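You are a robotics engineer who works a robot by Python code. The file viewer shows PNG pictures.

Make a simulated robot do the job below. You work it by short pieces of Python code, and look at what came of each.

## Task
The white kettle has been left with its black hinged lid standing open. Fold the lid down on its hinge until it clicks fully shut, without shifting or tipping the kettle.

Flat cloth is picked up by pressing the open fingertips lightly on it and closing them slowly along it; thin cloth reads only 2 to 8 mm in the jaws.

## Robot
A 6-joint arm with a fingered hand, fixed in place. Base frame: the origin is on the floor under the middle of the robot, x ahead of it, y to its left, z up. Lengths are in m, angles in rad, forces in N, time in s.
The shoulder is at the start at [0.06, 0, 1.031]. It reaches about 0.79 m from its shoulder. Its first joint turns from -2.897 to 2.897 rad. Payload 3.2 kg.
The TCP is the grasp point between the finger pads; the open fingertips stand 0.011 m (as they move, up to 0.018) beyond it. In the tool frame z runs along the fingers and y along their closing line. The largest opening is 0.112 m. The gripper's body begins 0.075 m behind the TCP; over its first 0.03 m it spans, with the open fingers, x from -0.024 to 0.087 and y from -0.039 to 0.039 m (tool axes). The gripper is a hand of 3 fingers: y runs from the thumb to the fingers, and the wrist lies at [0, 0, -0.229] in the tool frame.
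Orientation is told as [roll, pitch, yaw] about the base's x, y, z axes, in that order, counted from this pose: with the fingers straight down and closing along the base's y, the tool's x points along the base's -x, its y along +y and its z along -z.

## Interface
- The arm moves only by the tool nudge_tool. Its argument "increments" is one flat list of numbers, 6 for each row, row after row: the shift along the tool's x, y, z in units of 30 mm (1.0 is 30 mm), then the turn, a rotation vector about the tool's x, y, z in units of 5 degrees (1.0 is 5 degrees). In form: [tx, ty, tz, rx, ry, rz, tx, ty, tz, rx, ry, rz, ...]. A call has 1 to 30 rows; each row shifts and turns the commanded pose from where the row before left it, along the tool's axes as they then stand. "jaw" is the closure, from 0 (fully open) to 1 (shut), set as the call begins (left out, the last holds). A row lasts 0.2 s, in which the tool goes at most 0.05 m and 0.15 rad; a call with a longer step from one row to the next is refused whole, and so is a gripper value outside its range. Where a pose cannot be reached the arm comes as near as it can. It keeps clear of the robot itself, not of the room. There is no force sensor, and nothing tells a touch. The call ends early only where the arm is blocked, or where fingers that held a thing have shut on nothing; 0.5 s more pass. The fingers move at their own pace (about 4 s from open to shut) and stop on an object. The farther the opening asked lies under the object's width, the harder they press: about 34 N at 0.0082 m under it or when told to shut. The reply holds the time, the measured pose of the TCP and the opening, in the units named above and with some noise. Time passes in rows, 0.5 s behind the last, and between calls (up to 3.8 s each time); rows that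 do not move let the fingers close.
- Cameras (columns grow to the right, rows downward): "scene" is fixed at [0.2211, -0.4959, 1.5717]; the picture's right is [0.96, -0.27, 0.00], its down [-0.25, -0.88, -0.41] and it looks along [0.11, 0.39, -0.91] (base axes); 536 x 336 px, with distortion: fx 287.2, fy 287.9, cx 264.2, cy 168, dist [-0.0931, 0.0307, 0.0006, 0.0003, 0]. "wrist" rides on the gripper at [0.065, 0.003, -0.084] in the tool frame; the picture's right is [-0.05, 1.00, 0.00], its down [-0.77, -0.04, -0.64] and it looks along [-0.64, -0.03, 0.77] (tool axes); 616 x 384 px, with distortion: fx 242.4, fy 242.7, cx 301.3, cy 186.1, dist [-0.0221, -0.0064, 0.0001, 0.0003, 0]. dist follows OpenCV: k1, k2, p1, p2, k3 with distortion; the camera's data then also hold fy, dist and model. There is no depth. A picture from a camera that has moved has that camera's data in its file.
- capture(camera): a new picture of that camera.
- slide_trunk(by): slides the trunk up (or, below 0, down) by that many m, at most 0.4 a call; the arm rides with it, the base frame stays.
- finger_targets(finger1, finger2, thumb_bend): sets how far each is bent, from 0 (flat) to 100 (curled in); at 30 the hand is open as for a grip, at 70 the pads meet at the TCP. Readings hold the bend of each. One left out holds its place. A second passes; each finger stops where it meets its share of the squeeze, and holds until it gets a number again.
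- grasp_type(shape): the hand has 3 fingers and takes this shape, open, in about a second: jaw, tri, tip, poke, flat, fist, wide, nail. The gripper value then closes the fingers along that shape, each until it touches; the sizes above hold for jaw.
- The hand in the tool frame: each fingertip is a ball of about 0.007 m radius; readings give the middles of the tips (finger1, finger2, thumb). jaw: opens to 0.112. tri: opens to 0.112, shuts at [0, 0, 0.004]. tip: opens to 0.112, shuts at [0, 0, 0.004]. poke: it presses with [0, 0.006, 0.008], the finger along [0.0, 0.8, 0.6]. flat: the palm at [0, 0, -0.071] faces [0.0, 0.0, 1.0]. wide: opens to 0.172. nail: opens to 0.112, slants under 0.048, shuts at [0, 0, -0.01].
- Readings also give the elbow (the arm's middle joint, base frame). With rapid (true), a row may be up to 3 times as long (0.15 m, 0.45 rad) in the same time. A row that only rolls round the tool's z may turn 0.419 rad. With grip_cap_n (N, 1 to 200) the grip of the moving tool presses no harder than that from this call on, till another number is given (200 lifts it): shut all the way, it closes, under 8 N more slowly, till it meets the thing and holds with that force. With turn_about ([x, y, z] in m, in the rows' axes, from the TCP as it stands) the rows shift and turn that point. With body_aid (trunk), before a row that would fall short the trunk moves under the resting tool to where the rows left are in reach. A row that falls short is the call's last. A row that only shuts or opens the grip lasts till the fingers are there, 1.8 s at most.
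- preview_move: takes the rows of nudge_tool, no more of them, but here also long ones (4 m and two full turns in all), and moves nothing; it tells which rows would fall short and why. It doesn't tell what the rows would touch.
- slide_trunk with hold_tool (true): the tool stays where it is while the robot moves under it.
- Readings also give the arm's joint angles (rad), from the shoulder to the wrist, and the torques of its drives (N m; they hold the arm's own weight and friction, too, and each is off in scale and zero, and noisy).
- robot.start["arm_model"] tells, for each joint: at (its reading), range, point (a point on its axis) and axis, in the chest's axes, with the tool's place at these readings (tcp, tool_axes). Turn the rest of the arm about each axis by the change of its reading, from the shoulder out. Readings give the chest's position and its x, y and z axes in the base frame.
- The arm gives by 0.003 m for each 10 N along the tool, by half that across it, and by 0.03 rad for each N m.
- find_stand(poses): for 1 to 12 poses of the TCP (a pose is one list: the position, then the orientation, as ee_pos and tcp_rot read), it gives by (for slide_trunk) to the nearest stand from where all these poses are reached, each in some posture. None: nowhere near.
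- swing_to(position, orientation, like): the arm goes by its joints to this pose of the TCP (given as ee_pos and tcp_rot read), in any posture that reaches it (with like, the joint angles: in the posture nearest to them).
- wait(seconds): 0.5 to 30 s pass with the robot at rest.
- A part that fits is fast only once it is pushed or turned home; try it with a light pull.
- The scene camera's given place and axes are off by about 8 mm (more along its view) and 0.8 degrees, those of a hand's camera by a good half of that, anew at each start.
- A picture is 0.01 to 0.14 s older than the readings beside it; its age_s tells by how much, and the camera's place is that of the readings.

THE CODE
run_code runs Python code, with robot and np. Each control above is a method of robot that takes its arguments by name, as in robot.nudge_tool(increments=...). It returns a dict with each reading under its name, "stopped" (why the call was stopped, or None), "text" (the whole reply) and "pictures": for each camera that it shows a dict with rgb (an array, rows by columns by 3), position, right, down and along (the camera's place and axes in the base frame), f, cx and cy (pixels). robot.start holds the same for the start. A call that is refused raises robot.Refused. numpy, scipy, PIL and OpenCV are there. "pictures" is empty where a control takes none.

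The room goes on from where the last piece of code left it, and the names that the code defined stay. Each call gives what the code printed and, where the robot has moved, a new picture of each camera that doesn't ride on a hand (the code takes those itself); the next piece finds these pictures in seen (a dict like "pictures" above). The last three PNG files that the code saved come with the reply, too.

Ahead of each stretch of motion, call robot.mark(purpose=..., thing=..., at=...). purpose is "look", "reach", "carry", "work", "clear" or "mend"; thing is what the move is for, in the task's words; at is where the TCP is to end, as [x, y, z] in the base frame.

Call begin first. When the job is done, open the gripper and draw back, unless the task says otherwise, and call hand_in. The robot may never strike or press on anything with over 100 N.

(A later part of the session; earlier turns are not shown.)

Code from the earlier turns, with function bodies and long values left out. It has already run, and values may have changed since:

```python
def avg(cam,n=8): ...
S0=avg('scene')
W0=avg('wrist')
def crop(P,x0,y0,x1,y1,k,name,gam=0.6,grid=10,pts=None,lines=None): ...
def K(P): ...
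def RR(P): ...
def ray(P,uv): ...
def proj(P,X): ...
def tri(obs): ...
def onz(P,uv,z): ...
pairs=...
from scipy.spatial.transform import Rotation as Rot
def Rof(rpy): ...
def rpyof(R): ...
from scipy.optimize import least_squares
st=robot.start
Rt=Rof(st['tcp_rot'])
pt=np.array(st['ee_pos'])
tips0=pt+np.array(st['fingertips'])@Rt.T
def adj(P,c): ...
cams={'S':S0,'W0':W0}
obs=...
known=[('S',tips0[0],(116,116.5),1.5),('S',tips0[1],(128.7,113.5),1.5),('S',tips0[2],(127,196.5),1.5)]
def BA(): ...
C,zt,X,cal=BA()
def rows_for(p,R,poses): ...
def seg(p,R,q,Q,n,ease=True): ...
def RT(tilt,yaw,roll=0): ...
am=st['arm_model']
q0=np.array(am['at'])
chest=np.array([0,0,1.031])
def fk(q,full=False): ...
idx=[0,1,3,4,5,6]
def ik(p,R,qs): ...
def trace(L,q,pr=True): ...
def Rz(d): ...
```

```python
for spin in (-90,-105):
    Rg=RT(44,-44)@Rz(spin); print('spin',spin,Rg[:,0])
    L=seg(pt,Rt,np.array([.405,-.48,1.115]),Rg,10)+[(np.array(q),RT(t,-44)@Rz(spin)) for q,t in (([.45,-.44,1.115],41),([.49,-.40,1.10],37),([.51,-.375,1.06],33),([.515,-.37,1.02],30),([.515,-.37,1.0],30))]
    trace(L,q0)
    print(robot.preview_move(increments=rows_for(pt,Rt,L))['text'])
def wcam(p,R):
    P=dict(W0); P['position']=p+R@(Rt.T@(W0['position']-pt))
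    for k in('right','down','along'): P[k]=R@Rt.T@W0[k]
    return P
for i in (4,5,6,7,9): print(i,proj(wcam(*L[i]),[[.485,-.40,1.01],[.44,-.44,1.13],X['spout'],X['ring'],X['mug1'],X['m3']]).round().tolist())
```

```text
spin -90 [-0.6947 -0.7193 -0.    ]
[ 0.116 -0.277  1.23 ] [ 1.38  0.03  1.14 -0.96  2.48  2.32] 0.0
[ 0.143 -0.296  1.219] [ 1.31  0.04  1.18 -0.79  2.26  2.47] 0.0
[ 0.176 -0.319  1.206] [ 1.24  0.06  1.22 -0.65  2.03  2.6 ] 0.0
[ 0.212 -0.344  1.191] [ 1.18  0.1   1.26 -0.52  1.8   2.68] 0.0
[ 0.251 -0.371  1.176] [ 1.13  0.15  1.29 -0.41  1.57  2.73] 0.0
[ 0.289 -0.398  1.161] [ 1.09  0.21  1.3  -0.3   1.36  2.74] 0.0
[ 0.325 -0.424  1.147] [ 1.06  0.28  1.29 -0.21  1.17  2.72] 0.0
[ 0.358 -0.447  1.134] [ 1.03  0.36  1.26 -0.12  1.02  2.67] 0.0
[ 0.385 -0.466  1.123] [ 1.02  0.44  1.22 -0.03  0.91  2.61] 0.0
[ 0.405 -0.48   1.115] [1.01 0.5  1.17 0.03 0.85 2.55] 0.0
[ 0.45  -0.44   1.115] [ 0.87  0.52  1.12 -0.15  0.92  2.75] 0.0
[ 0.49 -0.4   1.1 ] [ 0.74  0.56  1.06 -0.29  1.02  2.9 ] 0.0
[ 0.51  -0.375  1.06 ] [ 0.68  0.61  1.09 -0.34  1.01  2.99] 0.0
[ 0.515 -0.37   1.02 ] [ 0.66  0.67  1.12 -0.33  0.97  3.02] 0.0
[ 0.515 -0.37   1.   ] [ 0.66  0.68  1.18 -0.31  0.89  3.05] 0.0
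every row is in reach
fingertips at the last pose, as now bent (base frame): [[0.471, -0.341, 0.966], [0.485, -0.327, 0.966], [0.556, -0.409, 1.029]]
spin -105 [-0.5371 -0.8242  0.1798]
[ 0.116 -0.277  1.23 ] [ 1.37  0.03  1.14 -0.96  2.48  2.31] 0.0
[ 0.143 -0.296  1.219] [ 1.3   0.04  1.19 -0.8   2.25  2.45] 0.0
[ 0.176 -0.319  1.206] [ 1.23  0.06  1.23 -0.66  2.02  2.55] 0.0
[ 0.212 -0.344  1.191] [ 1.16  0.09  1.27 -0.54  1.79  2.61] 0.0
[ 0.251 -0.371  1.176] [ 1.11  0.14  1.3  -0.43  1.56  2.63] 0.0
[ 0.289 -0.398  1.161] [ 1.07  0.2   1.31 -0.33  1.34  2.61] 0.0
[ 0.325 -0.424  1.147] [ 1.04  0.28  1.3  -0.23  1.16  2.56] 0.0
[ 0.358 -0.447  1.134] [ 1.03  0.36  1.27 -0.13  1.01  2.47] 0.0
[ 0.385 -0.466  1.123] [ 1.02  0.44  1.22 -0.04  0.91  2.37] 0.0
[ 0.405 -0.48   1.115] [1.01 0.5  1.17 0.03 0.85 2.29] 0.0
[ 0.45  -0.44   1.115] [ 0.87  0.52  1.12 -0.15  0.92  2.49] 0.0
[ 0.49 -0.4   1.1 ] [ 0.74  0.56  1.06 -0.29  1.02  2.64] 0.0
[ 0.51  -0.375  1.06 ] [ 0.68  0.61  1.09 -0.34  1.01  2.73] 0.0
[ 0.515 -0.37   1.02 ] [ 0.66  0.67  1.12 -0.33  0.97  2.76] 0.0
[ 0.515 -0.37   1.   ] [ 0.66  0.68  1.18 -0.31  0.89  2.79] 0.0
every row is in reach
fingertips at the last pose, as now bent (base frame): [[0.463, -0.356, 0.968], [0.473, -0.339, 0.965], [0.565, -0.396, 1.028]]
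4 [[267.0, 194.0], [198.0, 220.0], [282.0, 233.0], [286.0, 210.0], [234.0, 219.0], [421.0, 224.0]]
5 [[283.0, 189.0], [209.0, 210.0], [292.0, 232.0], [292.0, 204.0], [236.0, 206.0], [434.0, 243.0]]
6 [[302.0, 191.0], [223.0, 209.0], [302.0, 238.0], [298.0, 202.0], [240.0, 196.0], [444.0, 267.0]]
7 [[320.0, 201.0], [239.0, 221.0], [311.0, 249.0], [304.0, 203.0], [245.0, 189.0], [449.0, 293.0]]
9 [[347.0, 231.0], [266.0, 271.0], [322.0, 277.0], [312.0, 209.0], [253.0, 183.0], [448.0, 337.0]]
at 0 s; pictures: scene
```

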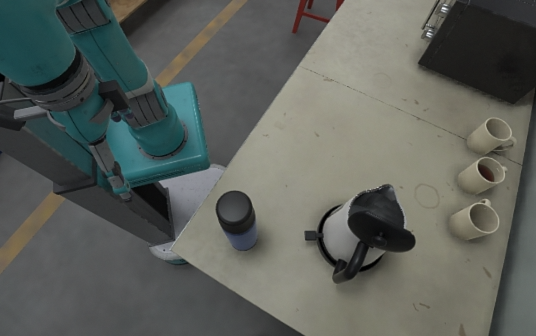

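```python
cur=[pt.copy(),Rt.copy()]
def go(L,**kw):
    r=robot.nudge_tool(increments=rows_for(cur[0],cur[1],L),**kw)
    cur[0],cur[1]=L[-1][0].copy(),L[-1][1].copy()
    print(r['text']); print('cmd',cur[0],rpyof(cur[1]),'err',np.array(r['ee_pos'])-cur[0])
    return r
Rg=RT(44,-44)@Rz(-105)
pw,Rw=seg(pt,Rt,np.array([.405,-.48,1.115]),Rg,10)[6]
robot.mark(purpose='reach',thing='kettle lid',at=[.405,-.48,1.115])
r1=go(seg(pt,Rt,pw,Rw,10))
W1=avg('wrist'); S1=avg('scene')
crop(W1,0,0,616,384,2,'w.png',gam=.8,grid=0)
crop(W1,180,110,380,280,7,'wc.png',gam=.6)
crop(S1,200,130,430,310,6,'sc.png',gam=.6)
```

```text
t: 2.5
ee_pos: [0.3254, -0.4245, 1.1469]
tcp_rot: [-0.579, 0.059, 0.749]
grip_width: 0.1119
shape: jaw
bend: [30.0, 30.0, 30.0]
fingertips: [[0.0098, 0.0625, 0.0036], [-0.0102, 0.0623, 0.0038], [-0.0008, -0.0639, 0.0038]]
joint angles: [1.045, 0.281, 0.0, 1.293, -0.232, 1.164, 2.557]
joint torques: [-0.24, -9.04, -0.31, -3.28, 0.1, -0.44, -0.06]
elbow: [0.1172, -0.0958, 1.3031]
joints allow a turn about the tool's z of: [0.349, -5.411]
trunk travel left (down, up): [-0.514, 0.076]
chest position: [-0.0003, 0.0002, 1.031]
chest axes: [[1.0, 0.0, 0.0001], [0.0, 1.0, 0.0], [-0.0001, 0.0, 1.0]]
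cmd [ 0.3254 -0.4239  1.1466] [-0.579   0.0635  0.7527] err [-0.     -0.0006  0.0003]
at 2 s; pictures: scene, w.png, wc.png, sc.png
```

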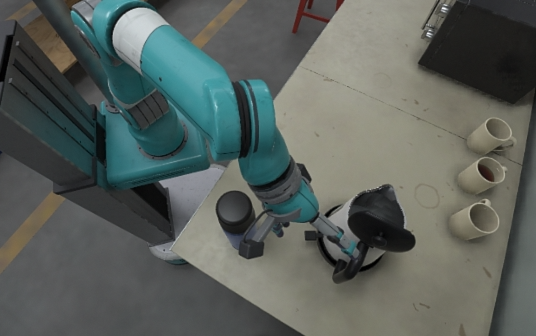

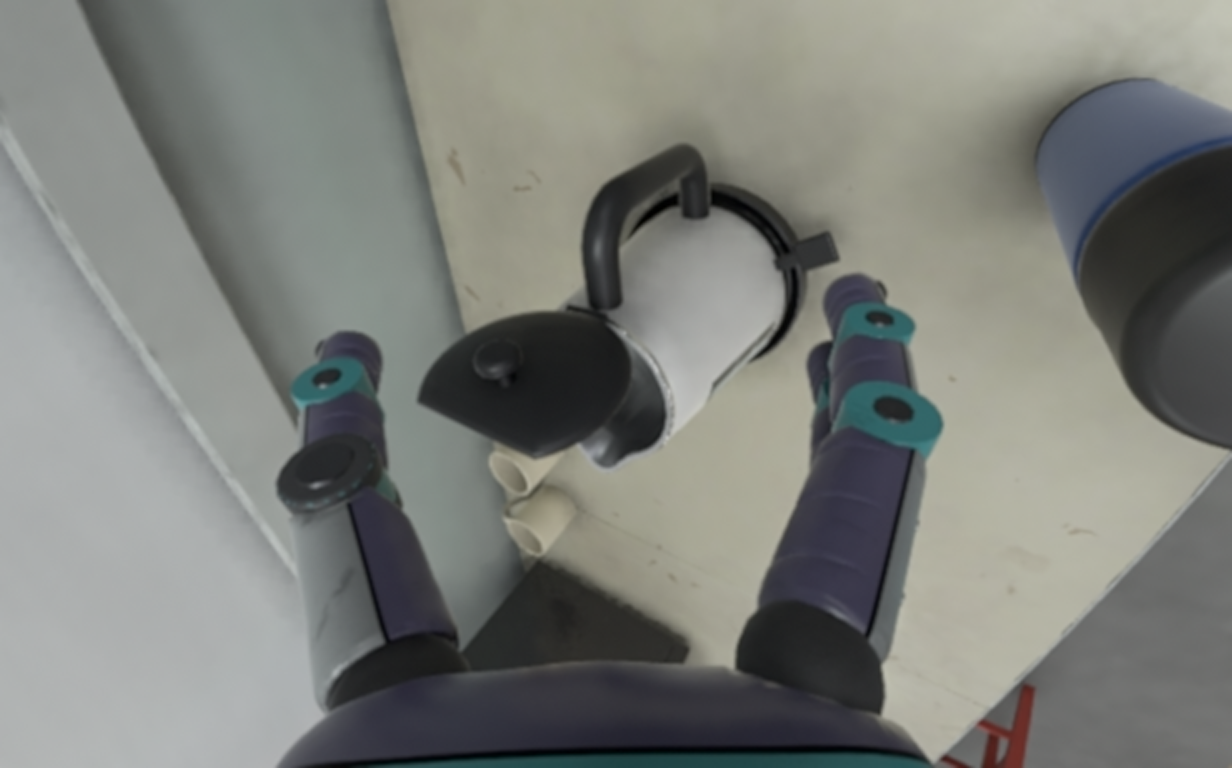

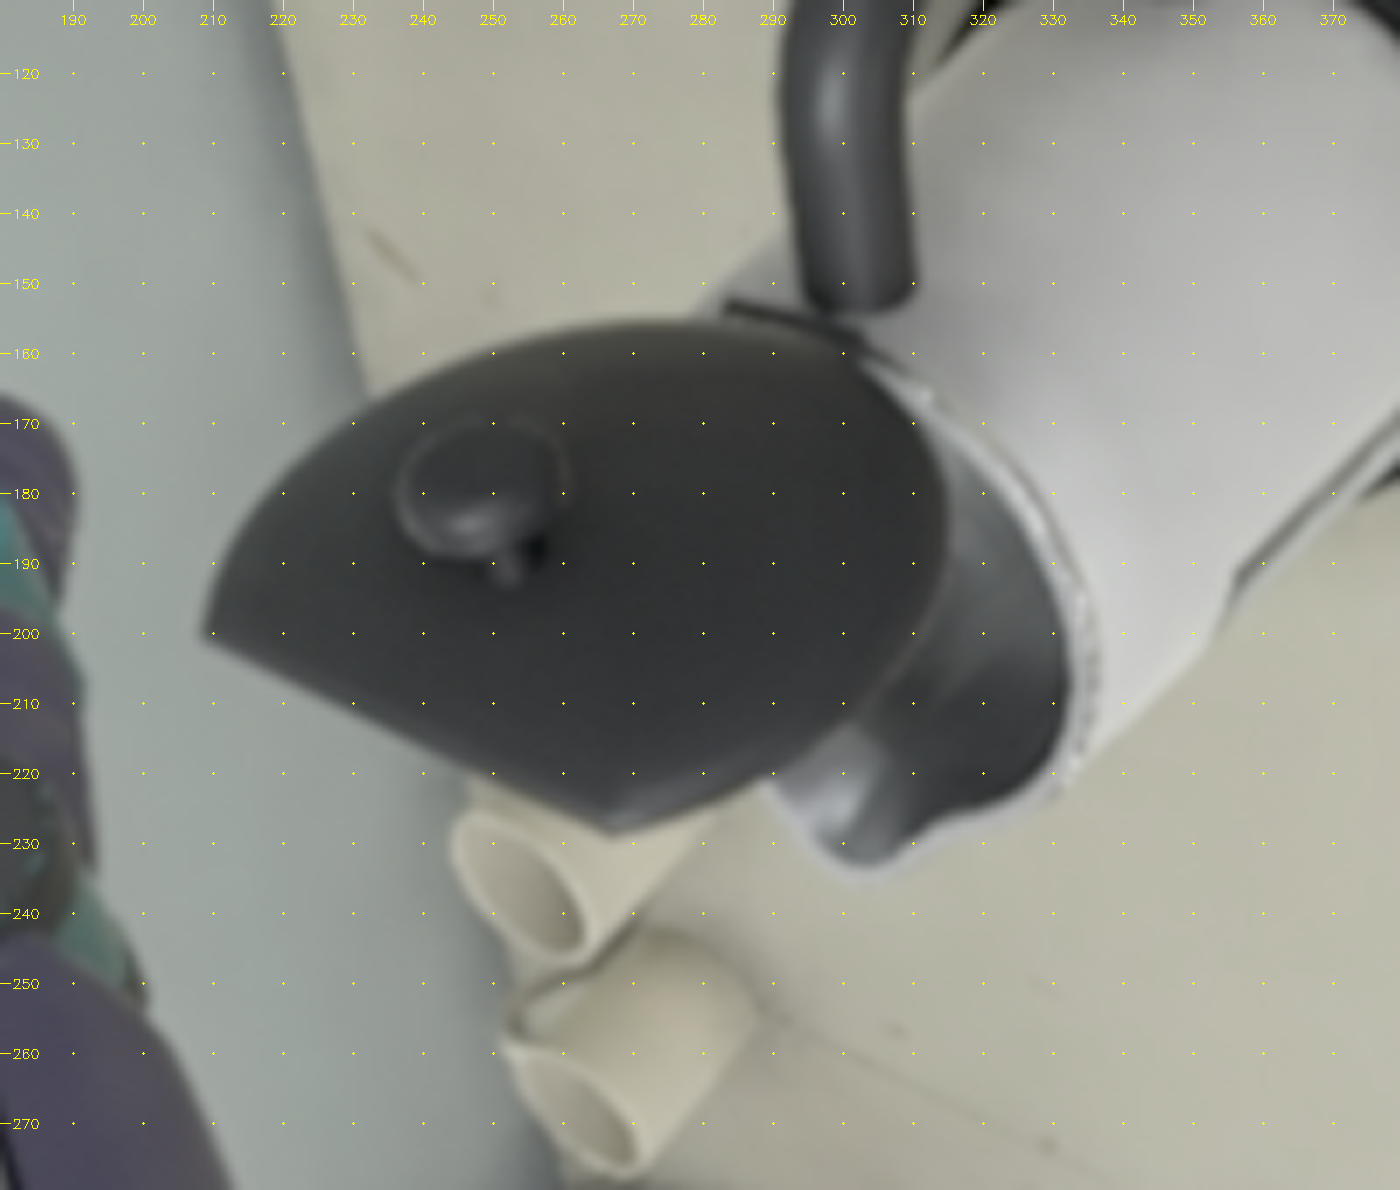

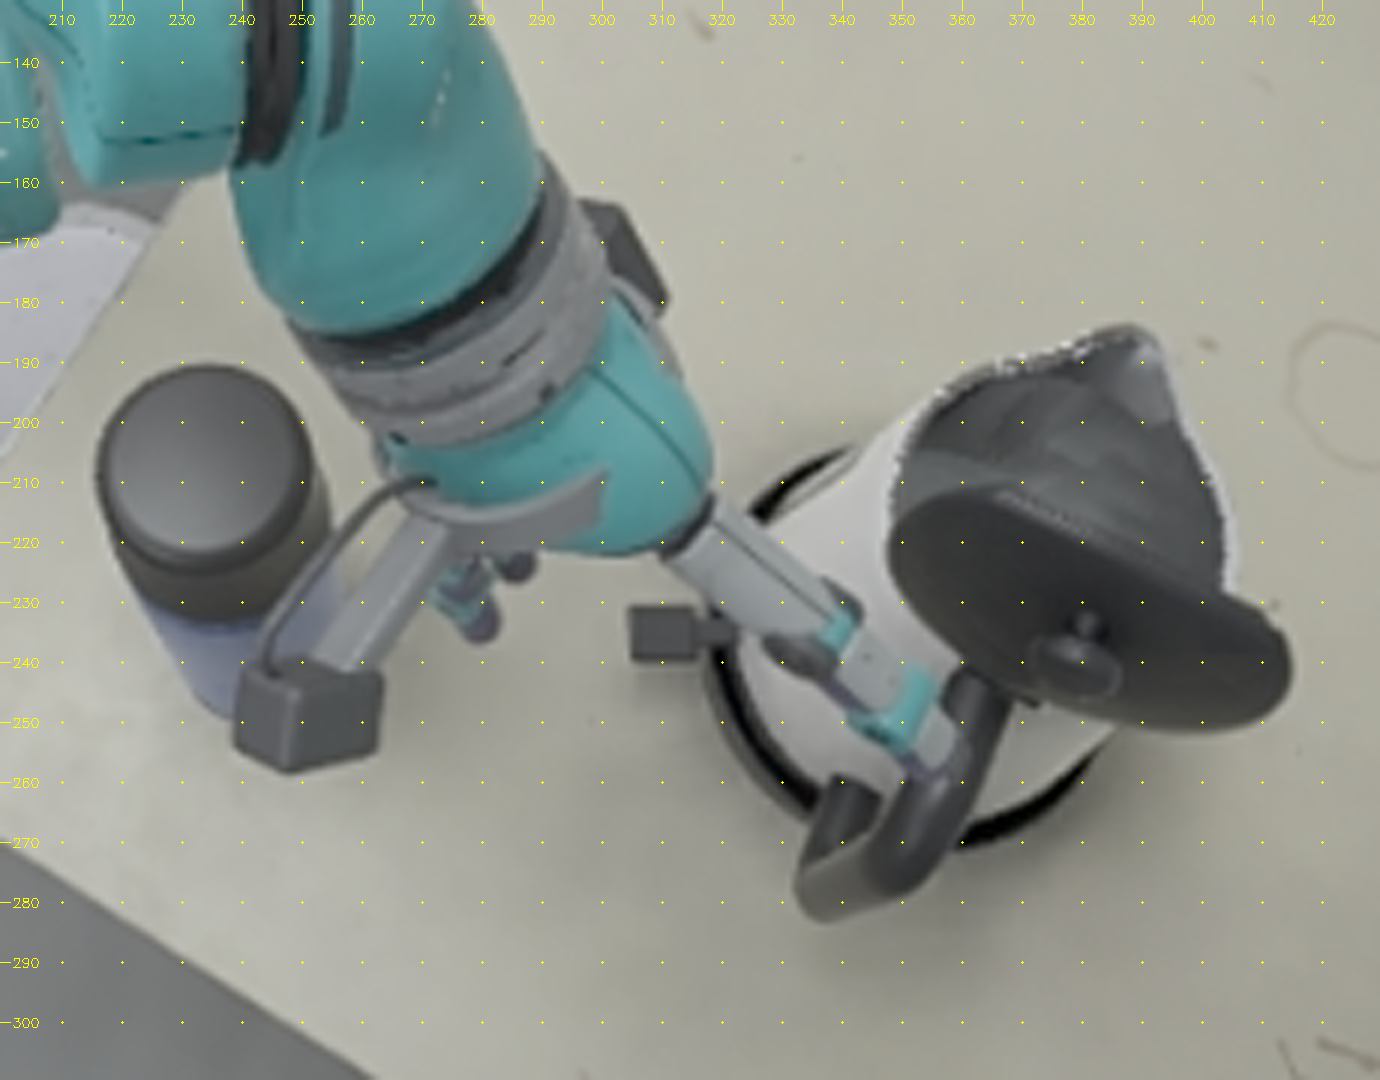

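```python
W1c=adj(W1,cal[6:12])
for n in X: print(n,proj(W1c,X[n]).round(1))
crop(W1,300,140,616,384,4,'wc.png',gam=1.3,grid=20,pts=[proj(W1c,X[n])[0] for n in X])
crop(W1,210,50,440,200,6,'w.png',gam=.9,grid=10)
crop(S0,390,250,490,336,9,'sc.png',gam=.9,grid=10)
```

```text
ring [[298.6 200.9]]
m1 [[322.9 206.4]]
m2 [[480.5 188.2]]
m3 [[443.1 263.1]]
m4 [[543.8 265.9]]
m5 [[336.1 287.4]]
m6 [[348.7 292.9]]
corner [[-63.9 355.2]]
spout [[301.8 235.2]]
bottle [[676.6 176.6]]
mug1 [[241.6 194.9]]
mug2 [[253.6 234.7]]
mug3 [[262.6 266.3]]
at 2 s; pictures: wc.png, w.png, sc.png
```

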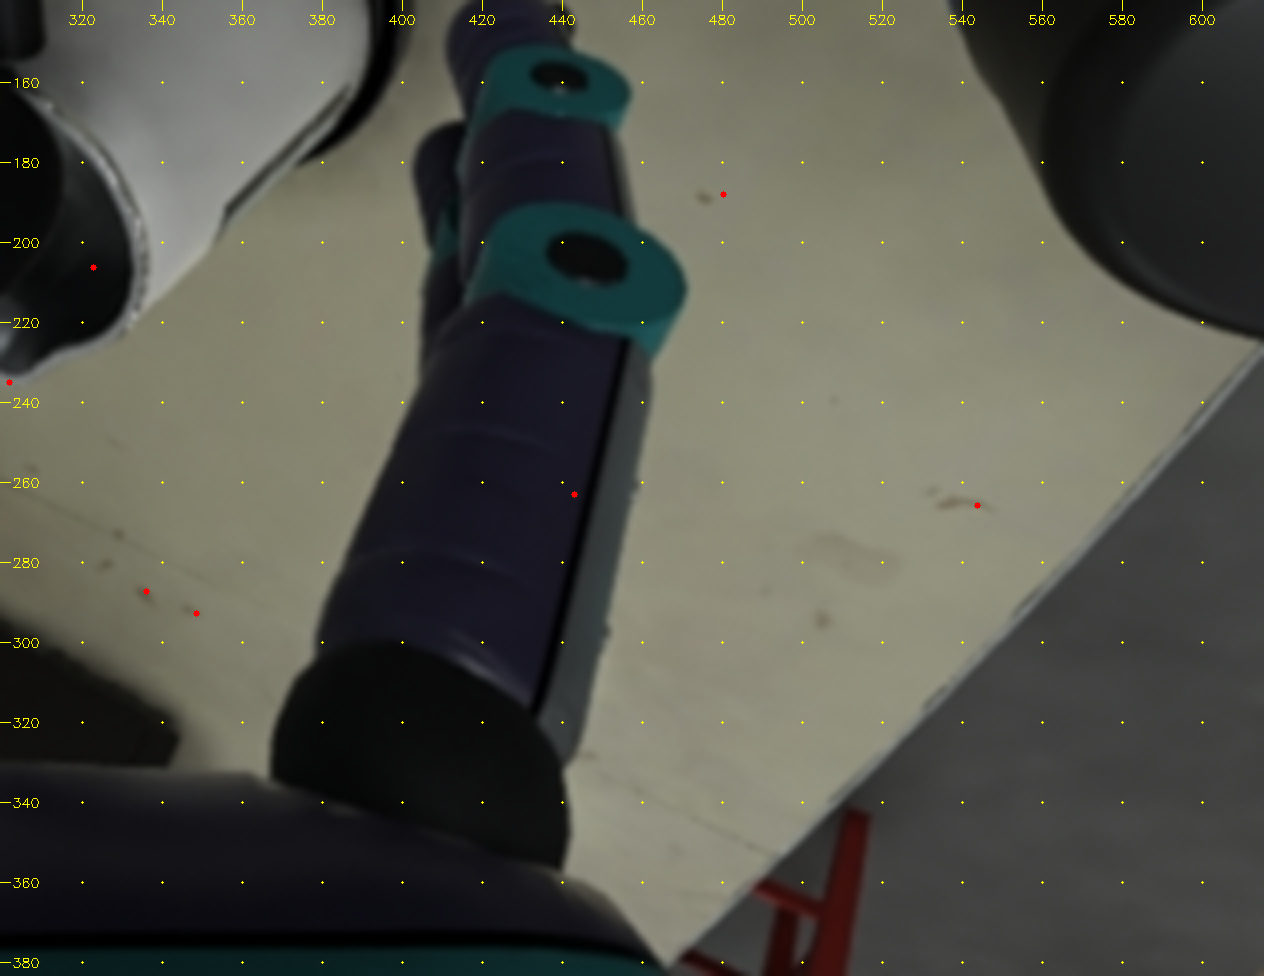

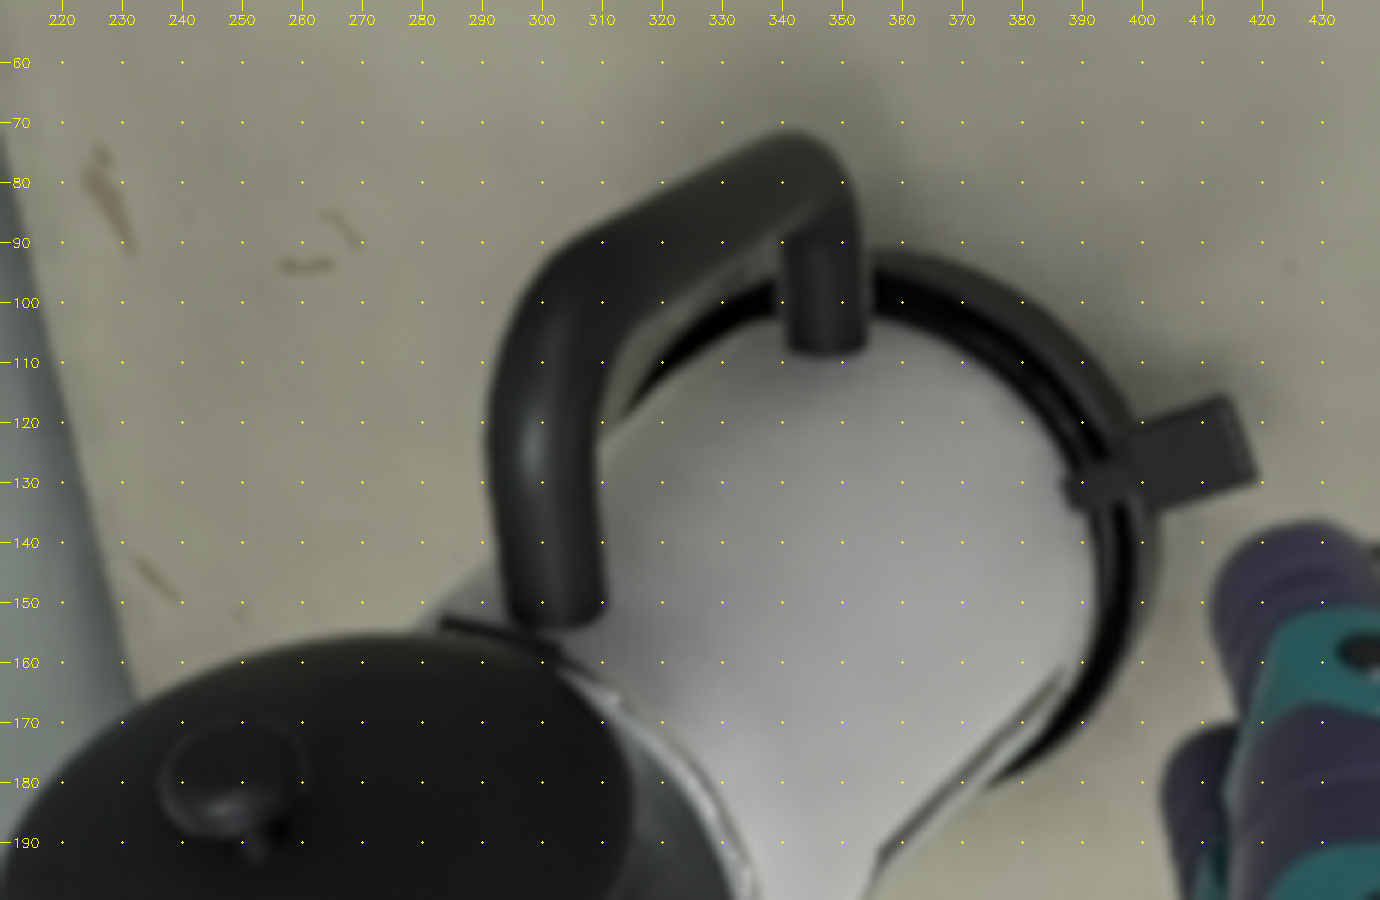

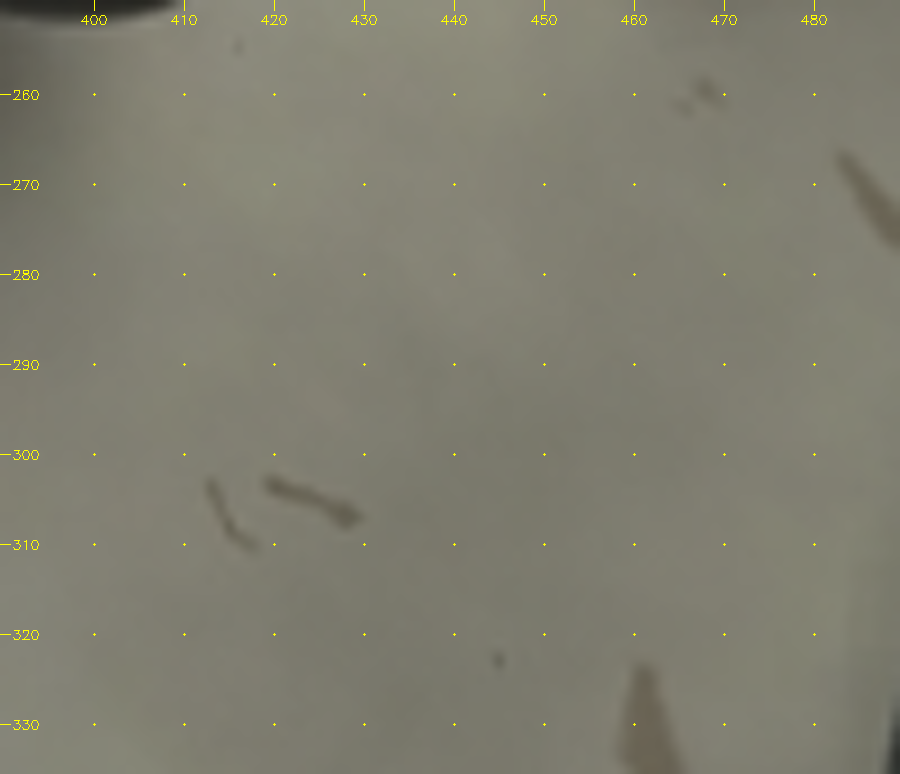

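```python
cams['W1']=W1
for n,uv in dict(m2=(475.6,188.8),m4=(538.5,265),m5=(335.8,288.2),m6=(347,291.8),spout=(302.5,234.8),mug2=(254,236.3),mug3=(262.5,268)).items(): obs[n][1]['W1']=uv
obs.update({
'm7':(1,{'S':(425,109.6),'W1':(326,281)},.7),
'm8':(1,{'S':(284.2,113.6),'W1':(505,294.5)},.7),
'm9':(1,{'S':(424.3,305.2),'W1':(260.8,93.8)},.7),
'm10':(1,{'S':(461,323.5),'W1':(231.6,91.7)},1),
'm11':(1,{'S':(487,272),'W1':(235.5,146)},1),
'sw1':(0,{'S':(304.8,239.7),'W1':(414,115.3)},1),
'sw2':(0,{'S':(304.3,230.7),'W1':(419.5,129.8)},1),
'knob':(0,{'S':(378.7,240.7),'W1':(248.5,179.3)},1),
'stem':(0,{'S':(380.8,233.5),'W1':(253,189)},1.5),
'hingeR':(0,{'S':(372.5,246.7),'W1':(283,153.3),'W0':(221.3,252)},1),
'cornN':(0,{'S':(366,210.8),'W1':(267,228.7),'W0':(233,289.3)},1),
'cornF':(0,{'S':(410,231.5),'W1':(208.3,200.5)},1.5),
})
R1=Rof(r1['tcp_rot']); tips1=np.array(r1['ee_pos'])+np.array(r1['fingertips'])@R1.T
known+=[('S',tips1[0],(279.3,232.7),1.),('S',tips1[1],(285.5,223),1.),('S',tips1[2],(355,256),1.5)]
C,zt,X,cal=BA()
```

```text
cost 20.240551145021676 S [ 0.0067 -0.0122  0.0085 -0.0159  0.0018  0.0179] W [ 0.0028  0.0023 -0.0123 -0.0028 -0.0018 -0.0025] table 0.7995210971328183
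ring [ 0.7626 -0.3457  0.7995] [array([ 0. , -0.1]), array([-0.1, -0.1])]
m1 [ 0.6997 -0.3009  0.7995] [array([-0.,  0.]), array([-0.,  0.])]
m2 [ 0.3737 -0.2099  0.7996] [array([-0.,  0.]), array([ 0. , -0.3]), array([-0.1,  0. ])]
m3 [ 0.5166 -0.0703  0.7996] [array([0.1, 0.1]), array([ 0.1, -0.1])]
m4 [ 0.3604 -0.0329  0.7995] [array([0.1, 0.2]), array([-0., -0.]), array([0. , 0.2])]
m5 [ 0.8946 -0.0311  0.7995] [array([-0.1,  0.3]), array([0.3, 0.1]), array([-0.1,  0. ])]
m6 [ 0.8586 -0.0079  0.7994] [array([ 0.2, -0.6]), array([-2.4, -0.3]), array([0.5, 1. ])]
corner [ 0.0269 -0.3053  0.7995] [array([-0. , -0.4]), array([-0.2, -0. ])]
spout [ 0.5456 -0.3396  1.0125] [array([-0.6,  0. ]), array([ 0.6, -1. ]), array([-1.2,  0.2])]
bottle [ 0.2195 -0.3178  1.0592] [array([-0.3,  0.8]), array([0.5, 0.3])]
mug1 [ 0.8144 -0.4557  0.8958] [array([-0. ,  0.2]), array([0.2, 0.1])]
mug2 [ 0.9089 -0.3447  0.8957] [array([-0.1,  0.1]), array([0.4, 0.2]), array([-0.2, -0.2])]
mug3 [ 1.0171 -0.2328  0.8921] [array([-0.1,  0.3]), array([0.4, 0.5]), array([ 0.1, -0.2])]
m7 [ 0.9104 -0.0672  0.7996] [array([-0. , -0.3]), array([-0. , -0.4])]
m8 [0.4404 0.0303 0.7995] [array([0.1, 0.2]), array([0. , 0.1])]
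m9 [ 0.6199 -0.6083  0.7995] [array([ 0.1, -0.4]), array([-0.1, -0.3])]
m10 [ 0.6914 -0.6737  0.7995] [array([ 0.2, -0.3]), array([ 0. , -0.3])]
m11 [ 0.8238 -0.5851  0.7995] [array([ 0. , -0.2]), array([-0.1, -0.2])]
sw1 [ 0.3705 -0.3768  0.8396] [array([-0. , -0.1]), array([-0., -0.])]
sw2 [ 0.3761 -0.354   0.8405] [array([-0.1, -0.3]), array([-0.1, -0.2])]
knob [ 0.4426 -0.4477  1.0906] [array([-0. , -0.5]), array([-0.1, -0.3])]
stem [ 0.4523 -0.4376  1.0876] [array([-0. , -0.2]), array([-0.1, -0.1])]
hingeR [ 0.4589 -0.4504  1.0161] [array([0.1, 0. ]), array([0.1, 0.2]), array([-0.2, -0.2])]
cornN [ 0.4321 -0.3996  1.1157] [array([ 0.9, -0. ]), array([0.8, 0.4]), array([-1.5, -0.1])]
cornF [ 0.4837 -0.4558  1.1191] [array([0.2, 3.1]), array([0.6, 1.4])]
S [-0.6  0.2]; S [0.2 0.5]; S [-0.3 -1.9]; S [-0.2  0.4]; S [ 0. -0.]; S [ 0.2 -1.4];
at 2 s; pictures: none, as the robot has not moved
```

```python
rim={'S':[(348,215),(349.3,207),(355.5,196),(401,208),(404.5,218),(404.5,226)],'W1':[(312,166),(326,180),(334,196),(335,210),(331,221)],'W0':[(232,246),(245,243.5),(260,245),(270,252),(245,271.5),(258,272.5)]}
lid={'W1':[(212,189),(222,174.5),(240,163),(260,156.5),(277,155),(310,170),(315,184),(312,198),(302,212),(290,220)],'S':[(347.5,221),(351,214.5),(352,231),(360,239),(380,249),(398,251.7),(410,249),(415,241)],'W0':[(234,249.5),(238,256),(238.8,264),(237.5,277),(218,260),(212.5,270)]}
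def f(p): return [np.linalg.norm(onz(C[c],uv,p[2])[:2]-p[:2])-p[3] for c in rim for uv in rim[c]]
s=least_squares(f,[.49,-.4,1.01,.06]); print('rim',s.x,s.fun); rimc=s.x[:3]; rimr=s.x[3]
for n in ('spout','knob','stem'): d=X[n]-rimc; print(n,np.degrees(np.arctan2(d[1],d[0]))%180)
def frame(az): return np.array([np.cos(az),np.sin(az),0]),np.array([np.sin(az),-np.cos(az),0])
up=np.array([0,0,1.])
def g(p):
    fw,sd=frame(p[3]); n=-fw*np.sin(p[4])+up*np.cos(p[4]); r=[]
    for c in lid:
        for uv in lid[c]:
            d=ray(C[c],uv); o=C[c]['position']; x=o+d*((p[:3]-o)@n)/(d@n); r.append(np.linalg.norm(x-p[:3])-p[5])
    return r
s2=least_squares(g,[.455,-.435,1.08,.8,1.4,.062]); print('lid',s2.x,np.degrees(s2.x[3:5]),s2.fun)
fw,sd=frame(np.radians(46))
for n in ('spout','knob','stem','hingeR','cornN','cornF'): d=X[n]-rimc; print(n,np.array([d@fw,d@sd,d[2]]))
d=s2.x[:3]-rimc; print('lidc',d@fw,d@sd,d[2])
```

```text
rim [ 0.4922 -0.396   1.0125  0.0574] [ 0.0007 -0.0006 -0.0004 -0.0004  0.0007  0.0011  0.0014  0.0016  0.0013
  0.0002  0.0002 -0.002  -0.0022  0.0011 -0.0019 -0.0021  0.0013]
spout 46.58748432212166
knob 46.149646045227485
stem 46.135932121300755
lid [ 0.4588 -0.4328  1.0756  0.7831  1.3777  0.0589] [44.8666 78.9344] [ 0.0001  0.0022  0.0011  0.0001  0.     -0.0001  0.0005  0.0006  0.0002
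 -0.0016  0.001  -0.0008  0.0006  0.0019  0.0026  0.0018  0.0006 -0.0021
 -0.0021 -0.0003  0.0001  0.0014 -0.0056 -0.0022]
spout [ 0.0777 -0.0008  0.0001]
knob [-0.0716  0.0002  0.0781]
stem [-0.0577  0.0001  0.0751]
hingeR [-0.0623  0.0138  0.0036]
cornN [-0.0444 -0.0408  0.1032]
cornF [-0.0489  0.0354  0.1066]
lidc -0.04974197529717987 0.0015231983042084713 0.06313923544545275
at 2 s; pictures: none, as the robot has not moved
```

```python
fw,sd=frame(np.radians(46.2))
H=rimc-0.0623*fw+0.0036*up
tip2=np.array([-.01,.007,.004])
def lidpt(th,a,s,n):
    t=np.radians(th); return H+a*(np.cos(t)*fw+np.sin(t)*up)+n*(-np.sin(t)*fw+np.cos(t)*up)+s*sd
def arcpose(th):
    u=np.clip(th/80,0,1)
    R=RT(30+14*u,-43.8)@Rz(-105)
    return lidpt(th,.087-.002*u,-.036+.005*u,.0115)-R@tip2,R
pre=arcpose(95)
La=seg(cur[0],cur[1],*pre,12)
Lb=[arcpose(t) for t in np.linspace(90,-6,17)]
trace(La[-1:]+Lb[::4],np.array(r1['joint angles']))
pv=robot.preview_move(increments=rows_for(*cur,La+Lb))['text']; print(pv)
assert 'every row' in pv
robot.mark(purpose='reach',thing='kettle lid',at=pre[0].tolist())
r2=go(La,jaw=1.0)
W2=avg('wrist'); S2=avg('scene')
C['W2']=adj(W2,cal[6:12])
def outline(th):
    L=[lidpt(th,.0618+.0585*np.cos(t),.0585*np.sin(t),.001) for t in np.radians(np.linspace(46,314,40))]; return np.array(L+L[:1])
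crop(W2,0,0,616,384,2,'w.png',gam=.6,grid=0,lines=[proj(C['W2'],outline(79.5))],pts=proj(C['W2'],[X['knob'],X['cornN'],X['cornF'],X['hingeR']]))
crop(S2,270,150,440,310,7,'sc.png',gam=.6)
```

```text
[ 0.411 -0.442  1.109] [0.95 0.39 1.37 0.03 0.73 2.38] 0.0
[ 0.416 -0.436  1.11 ] [0.93 0.39 1.38 0.01 0.73 2.41] 0.0
[ 0.441 -0.41   1.108] [ 0.84  0.39  1.35 -0.12  0.78  2.55] 0.0
[ 0.462 -0.386  1.091] [ 0.77  0.44  1.31 -0.23  0.87  2.65] 0.0
[ 0.477 -0.37   1.062] [ 0.71  0.49  1.29 -0.28  0.91  2.71] 0.0
[ 0.483 -0.363  1.027] [ 0.69  0.55  1.31 -0.28  0.89  2.74] 0.0
every row is in reach
fingertips at the last pose, as now bent (base frame): [[0.43, -0.348, 0.995], [0.44, -0.331, 0.992], [0.534, -0.389, 1.055]]
t: 5.4
ee_pos: [0.4113, -0.4404, 1.1104]
tcp_rot: [-0.75, 0.18, 0.992]
grip_width: 0.0526
shape: jaw
bend: [53.0, 53.0, 48.0]
fingertips: [[0.0104, 0.0297, 0.005], [-0.0098, 0.0303, 0.0054], [0.0002, -0.0372, 0.0029]]
joint angles: [0.949, 0.393, 0.0, 1.367, 0.024, 0.738, 2.384]
joint torques: [-0.24, -10.5, -0.36, -3.58, 0.16, -0.51, -0.06]
elbow: [0.1437, -0.1176, 1.2922]
joints allow a turn about the tool's z of: [0.524, -5.411]
trunk travel left (down, up): [-0.514, 0.076]
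chest position: [-0.0003, 0.0002, 1.031]
chest axes: [[1.0, 0.0, 0.0001], [0.0, 1.0, 0.0], [-0.0001, 0.0, 1.0]]
cmd [ 0.4111 -0.4415  1.1091] [-0.7506  0.1808  0.9968] err [0.0002 0.0011 0.0013]
at 7 s; pictures: scene, w.png, sc.png
```

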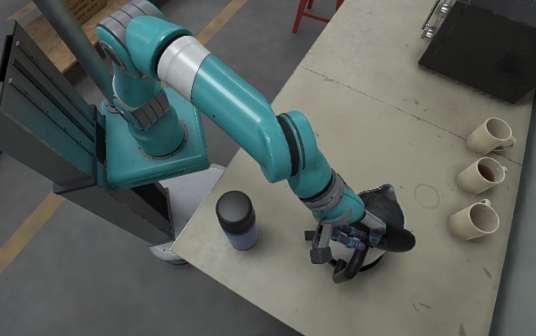

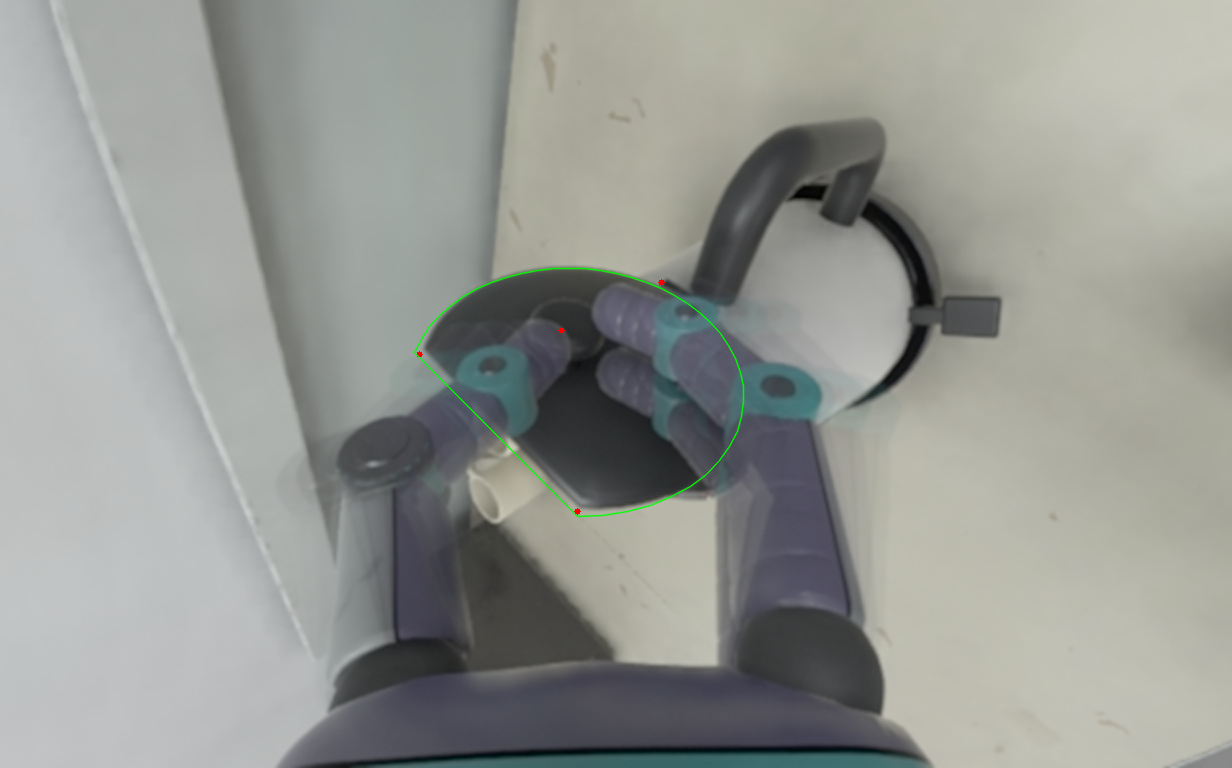

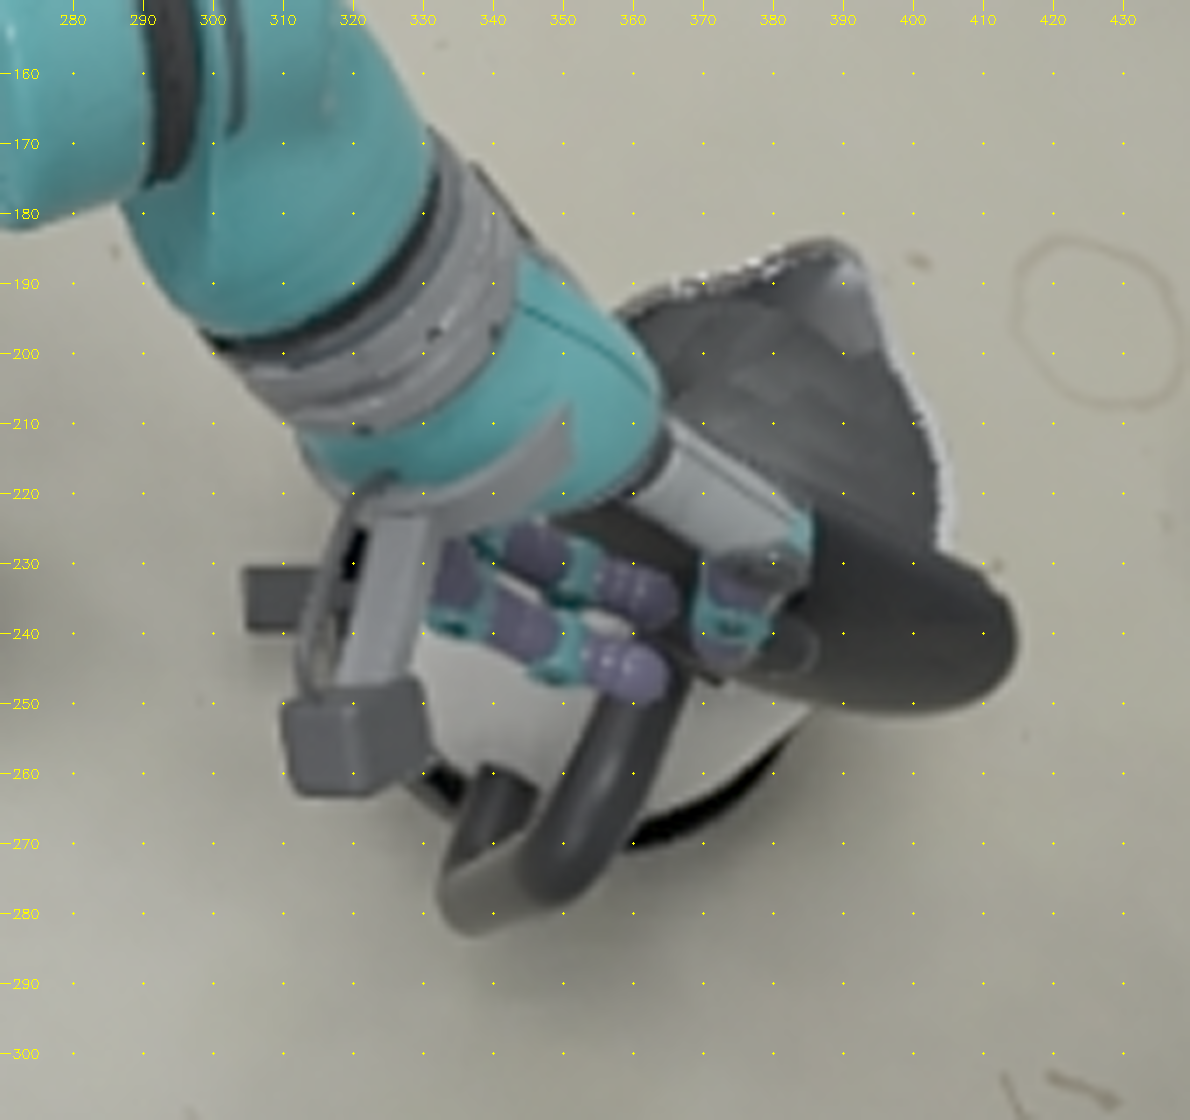

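```python
W2=avg('wrist'); r=robot.capture(camera='wrist'); print(r['text'])
C['W2']=adj(W2,cal[6:12]); R2=Rof(r['tcp_rot']); p2=np.array(r['ee_pos'])
def tool_on_x(P,uv,x):
    o=R2.T@(P['position']-p2); d=R2.T@ray(P,uv); return o+d*(x-o[0])/d[0]
for P in (W2,C['W2']):
    print([tool_on_x(P,uv,x).round(4) for uv,x in (((312,156),.01),((343,156),.018),((388.5,193),.019),((270,175),0),((246,183),.009),((192,223),.011))])
tp=p2+np.array(r['fingertips'])@R2.T
print(proj(W2,tp),proj(C['W2'],tp),proj(C['S'],tp))
crop(W2,160,90,510,290,4,'w.png',gam=.6,grid=20,pts=proj(W2,tp))
```

```text
taken
Traceback (most recent call last):
  File "code14", line 3, in <module>
    C['W2']=adj(W2,cal[6:12]); R2=Rof(r['tcp_rot']); p2=np.array(r['ee_pos'])
                                      ~^^^^^^^^^^^
KeyError: 'tcp_rot'
at 7 s; pictures: none, as the robot has not moved
```

```python
print(r.keys())
R2=RR(W2).T@RR(W0)@Rt; p2=W2['position']-R2@(Rt.T@(W0['position']-pt)); print(p2,rpyof(R2))
def tool_on_x(P,uv,x):
    o=R2.T@(P['position']-p2); d=R2.T@ray(P,uv); return o+d*(x-o[0])/d[0]
for P in (W2,C['W2']):
    print([tool_on_x(P,uv,x).round(4) for uv,x in (((312,156),.01),((343,156),.018),((388.5,193),.019),((270,175),0),((246,183),.009),((192,223),.011))])
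shut=np.array([[.01,.007,.004],[-.01,.007,.004],[0,-.008,.003]])
tp=p2+shut@R2.T
print(proj(W2,tp),proj(C['W2'],tp),proj(C['S'],tp))
crop(W2,160,90,510,290,4,'w.png',gam=.6,grid=20,pts=proj(W2,tp))
```

```text
dict_keys(['stopped', 'text', 'taken', 'pictures'])
[ 0.4101 -0.4402  1.1091] [-0.7507  0.1802  0.9909]
[array([0.01  , 0.0039, 0.0036]), array([ 0.018 ,  0.0145, -0.0097]), array([ 0.019 ,  0.0243, -0.0311]), array([ 0.   , -0.015,  0.005]), array([ 0.009 , -0.0213, -0.0116]), array([ 0.011 , -0.0337, -0.0327])]
[array([0.01  , 0.0074, 0.0025]), array([ 0.018 ,  0.0194, -0.011 ]), array([ 0.019 ,  0.0305, -0.0352]), array([ 0.    , -0.0134,  0.0026]), array([ 0.009 , -0.0206, -0.0145]), array([ 0.011 , -0.0347, -0.0378])]
[[319.3463 155.2642]
 [319.2737 191.5823]
 [285.4339 177.1112]] [[310.9722 154.3498]
 [311.7817 187.2587]
 [281.0116 174.0802]] [[358.9503 245.8556]
 [360.5534 234.733 ]
 [368.3122 239.7114]]
at 7 s; pictures: w.png
```

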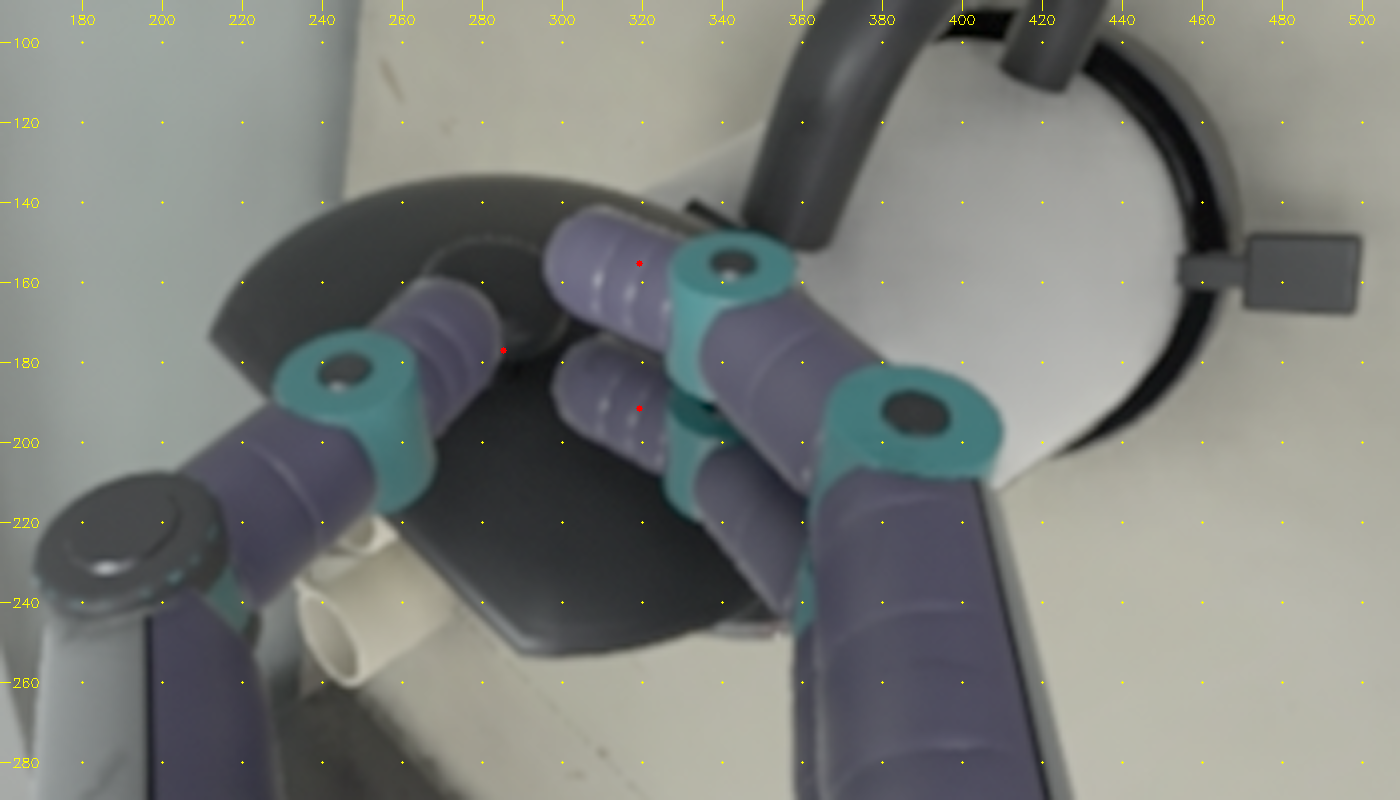

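```python
def chain(pts,n=5): return np.vstack([np.linspace(a,b,n) for a,b in zip(pts[:-1],pts[1:])])
F={'f1':chain([[.01,.007,.004],[.01,.0194,-.011],[.01,.0305,-.035],[.01,.028,-.075]]),
   'f2':chain([[-.01,.007,.004],[-.01,.0194,-.011],[-.01,.0305,-.035],[-.01,.028,-.075]]),
   'th':chain([[0,-.013,.003],[0,-.0206,-.0145],[0,-.035,-.038],[0,-.028,-.075]])}
rad=np.linspace(.007,.011,15)
def arcpose(th):
    u=np.clip(th/80,0,1)
    R=RT(27+17*u,-43.8)@Rz(-117+12*u)
    return lidpt(th,.087-.002*u,-.038+.007*u,.0115)-R@tip2,R
for th in (80,60,40,20,0):
    p,R=arcpose(th); t=np.radians(th); B=np.array([np.cos(t)*fw+np.sin(t)*up,sd,-np.sin(t)*fw+np.cos(t)*up])
    print(th)
    for k,c in F.items():
        l=(p+c@R.T-H)@B.T
        dk=np.hypot(np.maximum(np.hypot(l[:,0]-.0718,l[:,1])-.006,0),l[:,2]-.022)-.006-rad
        over=(np.hypot(l[:,0]-.0618,l[:,1])<.062)&(l[:,0]<.105)
        print('  ',k,'tip',l[0],'knob',dk.min().round(4),'low',(l[over,2]-rad[over]).min().round(4))
ths=[91,86,81,76,71,65,59,53,47,41,35,29,23,18,13,9,6,4]
Lb=[arcpose(t) for t in ths]
print(robot.preview_move(increments=rows_for(*cur,Lb+[arcpose(-12)]))['text'])
```

```text
80
   f1 tip [ 0.0852 -0.0273  0.0311] knob 0.013 low 0.0241
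   f2 tip [ 0.085  -0.031   0.0115] knob 0.0166 low 0.0045
   th tip [ 0.0999 -0.0159  0.0187] knob 0.0135 low 0.0117
60
   f1 tip [ 0.0794 -0.028   0.0299] knob 0.0113 low 0.0229
   f2 tip [ 0.0855 -0.0327  0.0115] knob 0.0183 low 0.0045
   th tip [ 0.0967 -0.0164  0.0218] knob 0.0108 low 0.0148
40
   f1 tip [ 0.0744 -0.0287  0.0267] knob 0.0103 low 0.0197
   f2 tip [ 0.086  -0.0345  0.0115] knob 0.02 low 0.0045
   th tip [ 0.0932 -0.017   0.0234] knob 0.0083 low 0.0164
20
   f1 tip [ 0.0708 -0.0293  0.0217] knob 0.0103 low 0.0147
   f2 tip [ 0.0865 -0.0362  0.0115] knob 0.0217 low 0.0045
   th tip [ 0.0898 -0.0177  0.0235] knob 0.0063 low 0.0165
0
   f1 tip [ 0.0692 -0.0299  0.0156] knob 0.0119 low 0.0086
   f2 tip [ 0.087  -0.038   0.0115] knob 0.0235 low 0.0045
   th tip [ 0.0872 -0.0185  0.0225] knob 0.0051 low 0.0155
every row is in reach
fingertips at the last pose, as now bent (base frame): [[0.477, -0.37, 1.014], [0.483, -0.352, 1.01], [0.497, -0.365, 1.021]]
at 7 s; pictures: scene
```

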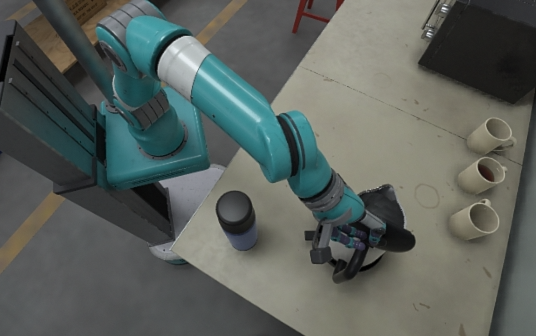

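```python
robot.mark(purpose='work',thing='kettle lid',at=arcpose(0)[0].tolist())
r3=go([arcpose(t) for t in (91,86,81,76,71,66,62)])
def look(th,n=4):
    Wn=avg('wrist',n); Sn=avg('scene',n); Cn=adj(Wn,cal[6:12])
    rc=np.array([rimc+rimr*np.array([np.cos(t),np.sin(t),0]) for t in np.linspace(0,6.283,50)])
    crop(Wn,90,0,616,384,3,'w.png',gam=.6,grid=0,lines=[proj(Cn,outline(th))],pts=proj(Cn,[lidpt(th,.0718,0,.022),X['sw1'],X['sw2'],X['hingeR'],X['spout']]))
    crop(Sn,270,130,440,310,6,'sc.png',gam=.6,pts=proj(C['S'],[lidpt(th,.0718,0,.022),X['sw1'],X['sw2'],X['hingeR'],X['spout']]))
    return Wn,Sn,Cn
W3,S3,C3=look(62)
```

```text
t: 8.8
ee_pos: [0.4449, -0.4056, 1.1075]
tcp_rot: [-0.682, 0.202, 1.044]
grip_width: 0.0
shape: jaw
bend: [73.0, 73.0, 73.0]
fingertips: [[0.0106, 0.0001, 0.002], [-0.0103, 0.0006, 0.0033], [-0.0001, -0.0019, -0.0002]]
joint angles: [0.827, 0.407, 0.0, 1.323, -0.154, 0.822, 2.522]
joint torques: [-0.37, -10.39, -0.25, -3.56, 0.09, -0.49, -0.1]
elbow: [0.1574, -0.1068, 1.2897]
joints allow a turn about the tool's z of: [0.349, -5.411]
trunk travel left (down, up): [-0.514, 0.076]
chest position: [-0.0003, 0.0001, 1.031]
chest axes: [[1.0, 0.0, 0.0001], [0.0, 1.0, 0.0], [-0.0001, 0.0, 1.0]]
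cmd [ 0.4447 -0.4055  1.1063] [-0.6774  0.1974  1.0455] err [ 0.0002 -0.0001  0.0012]
at 9 s; pictures: scene, w.png, sc.png
```

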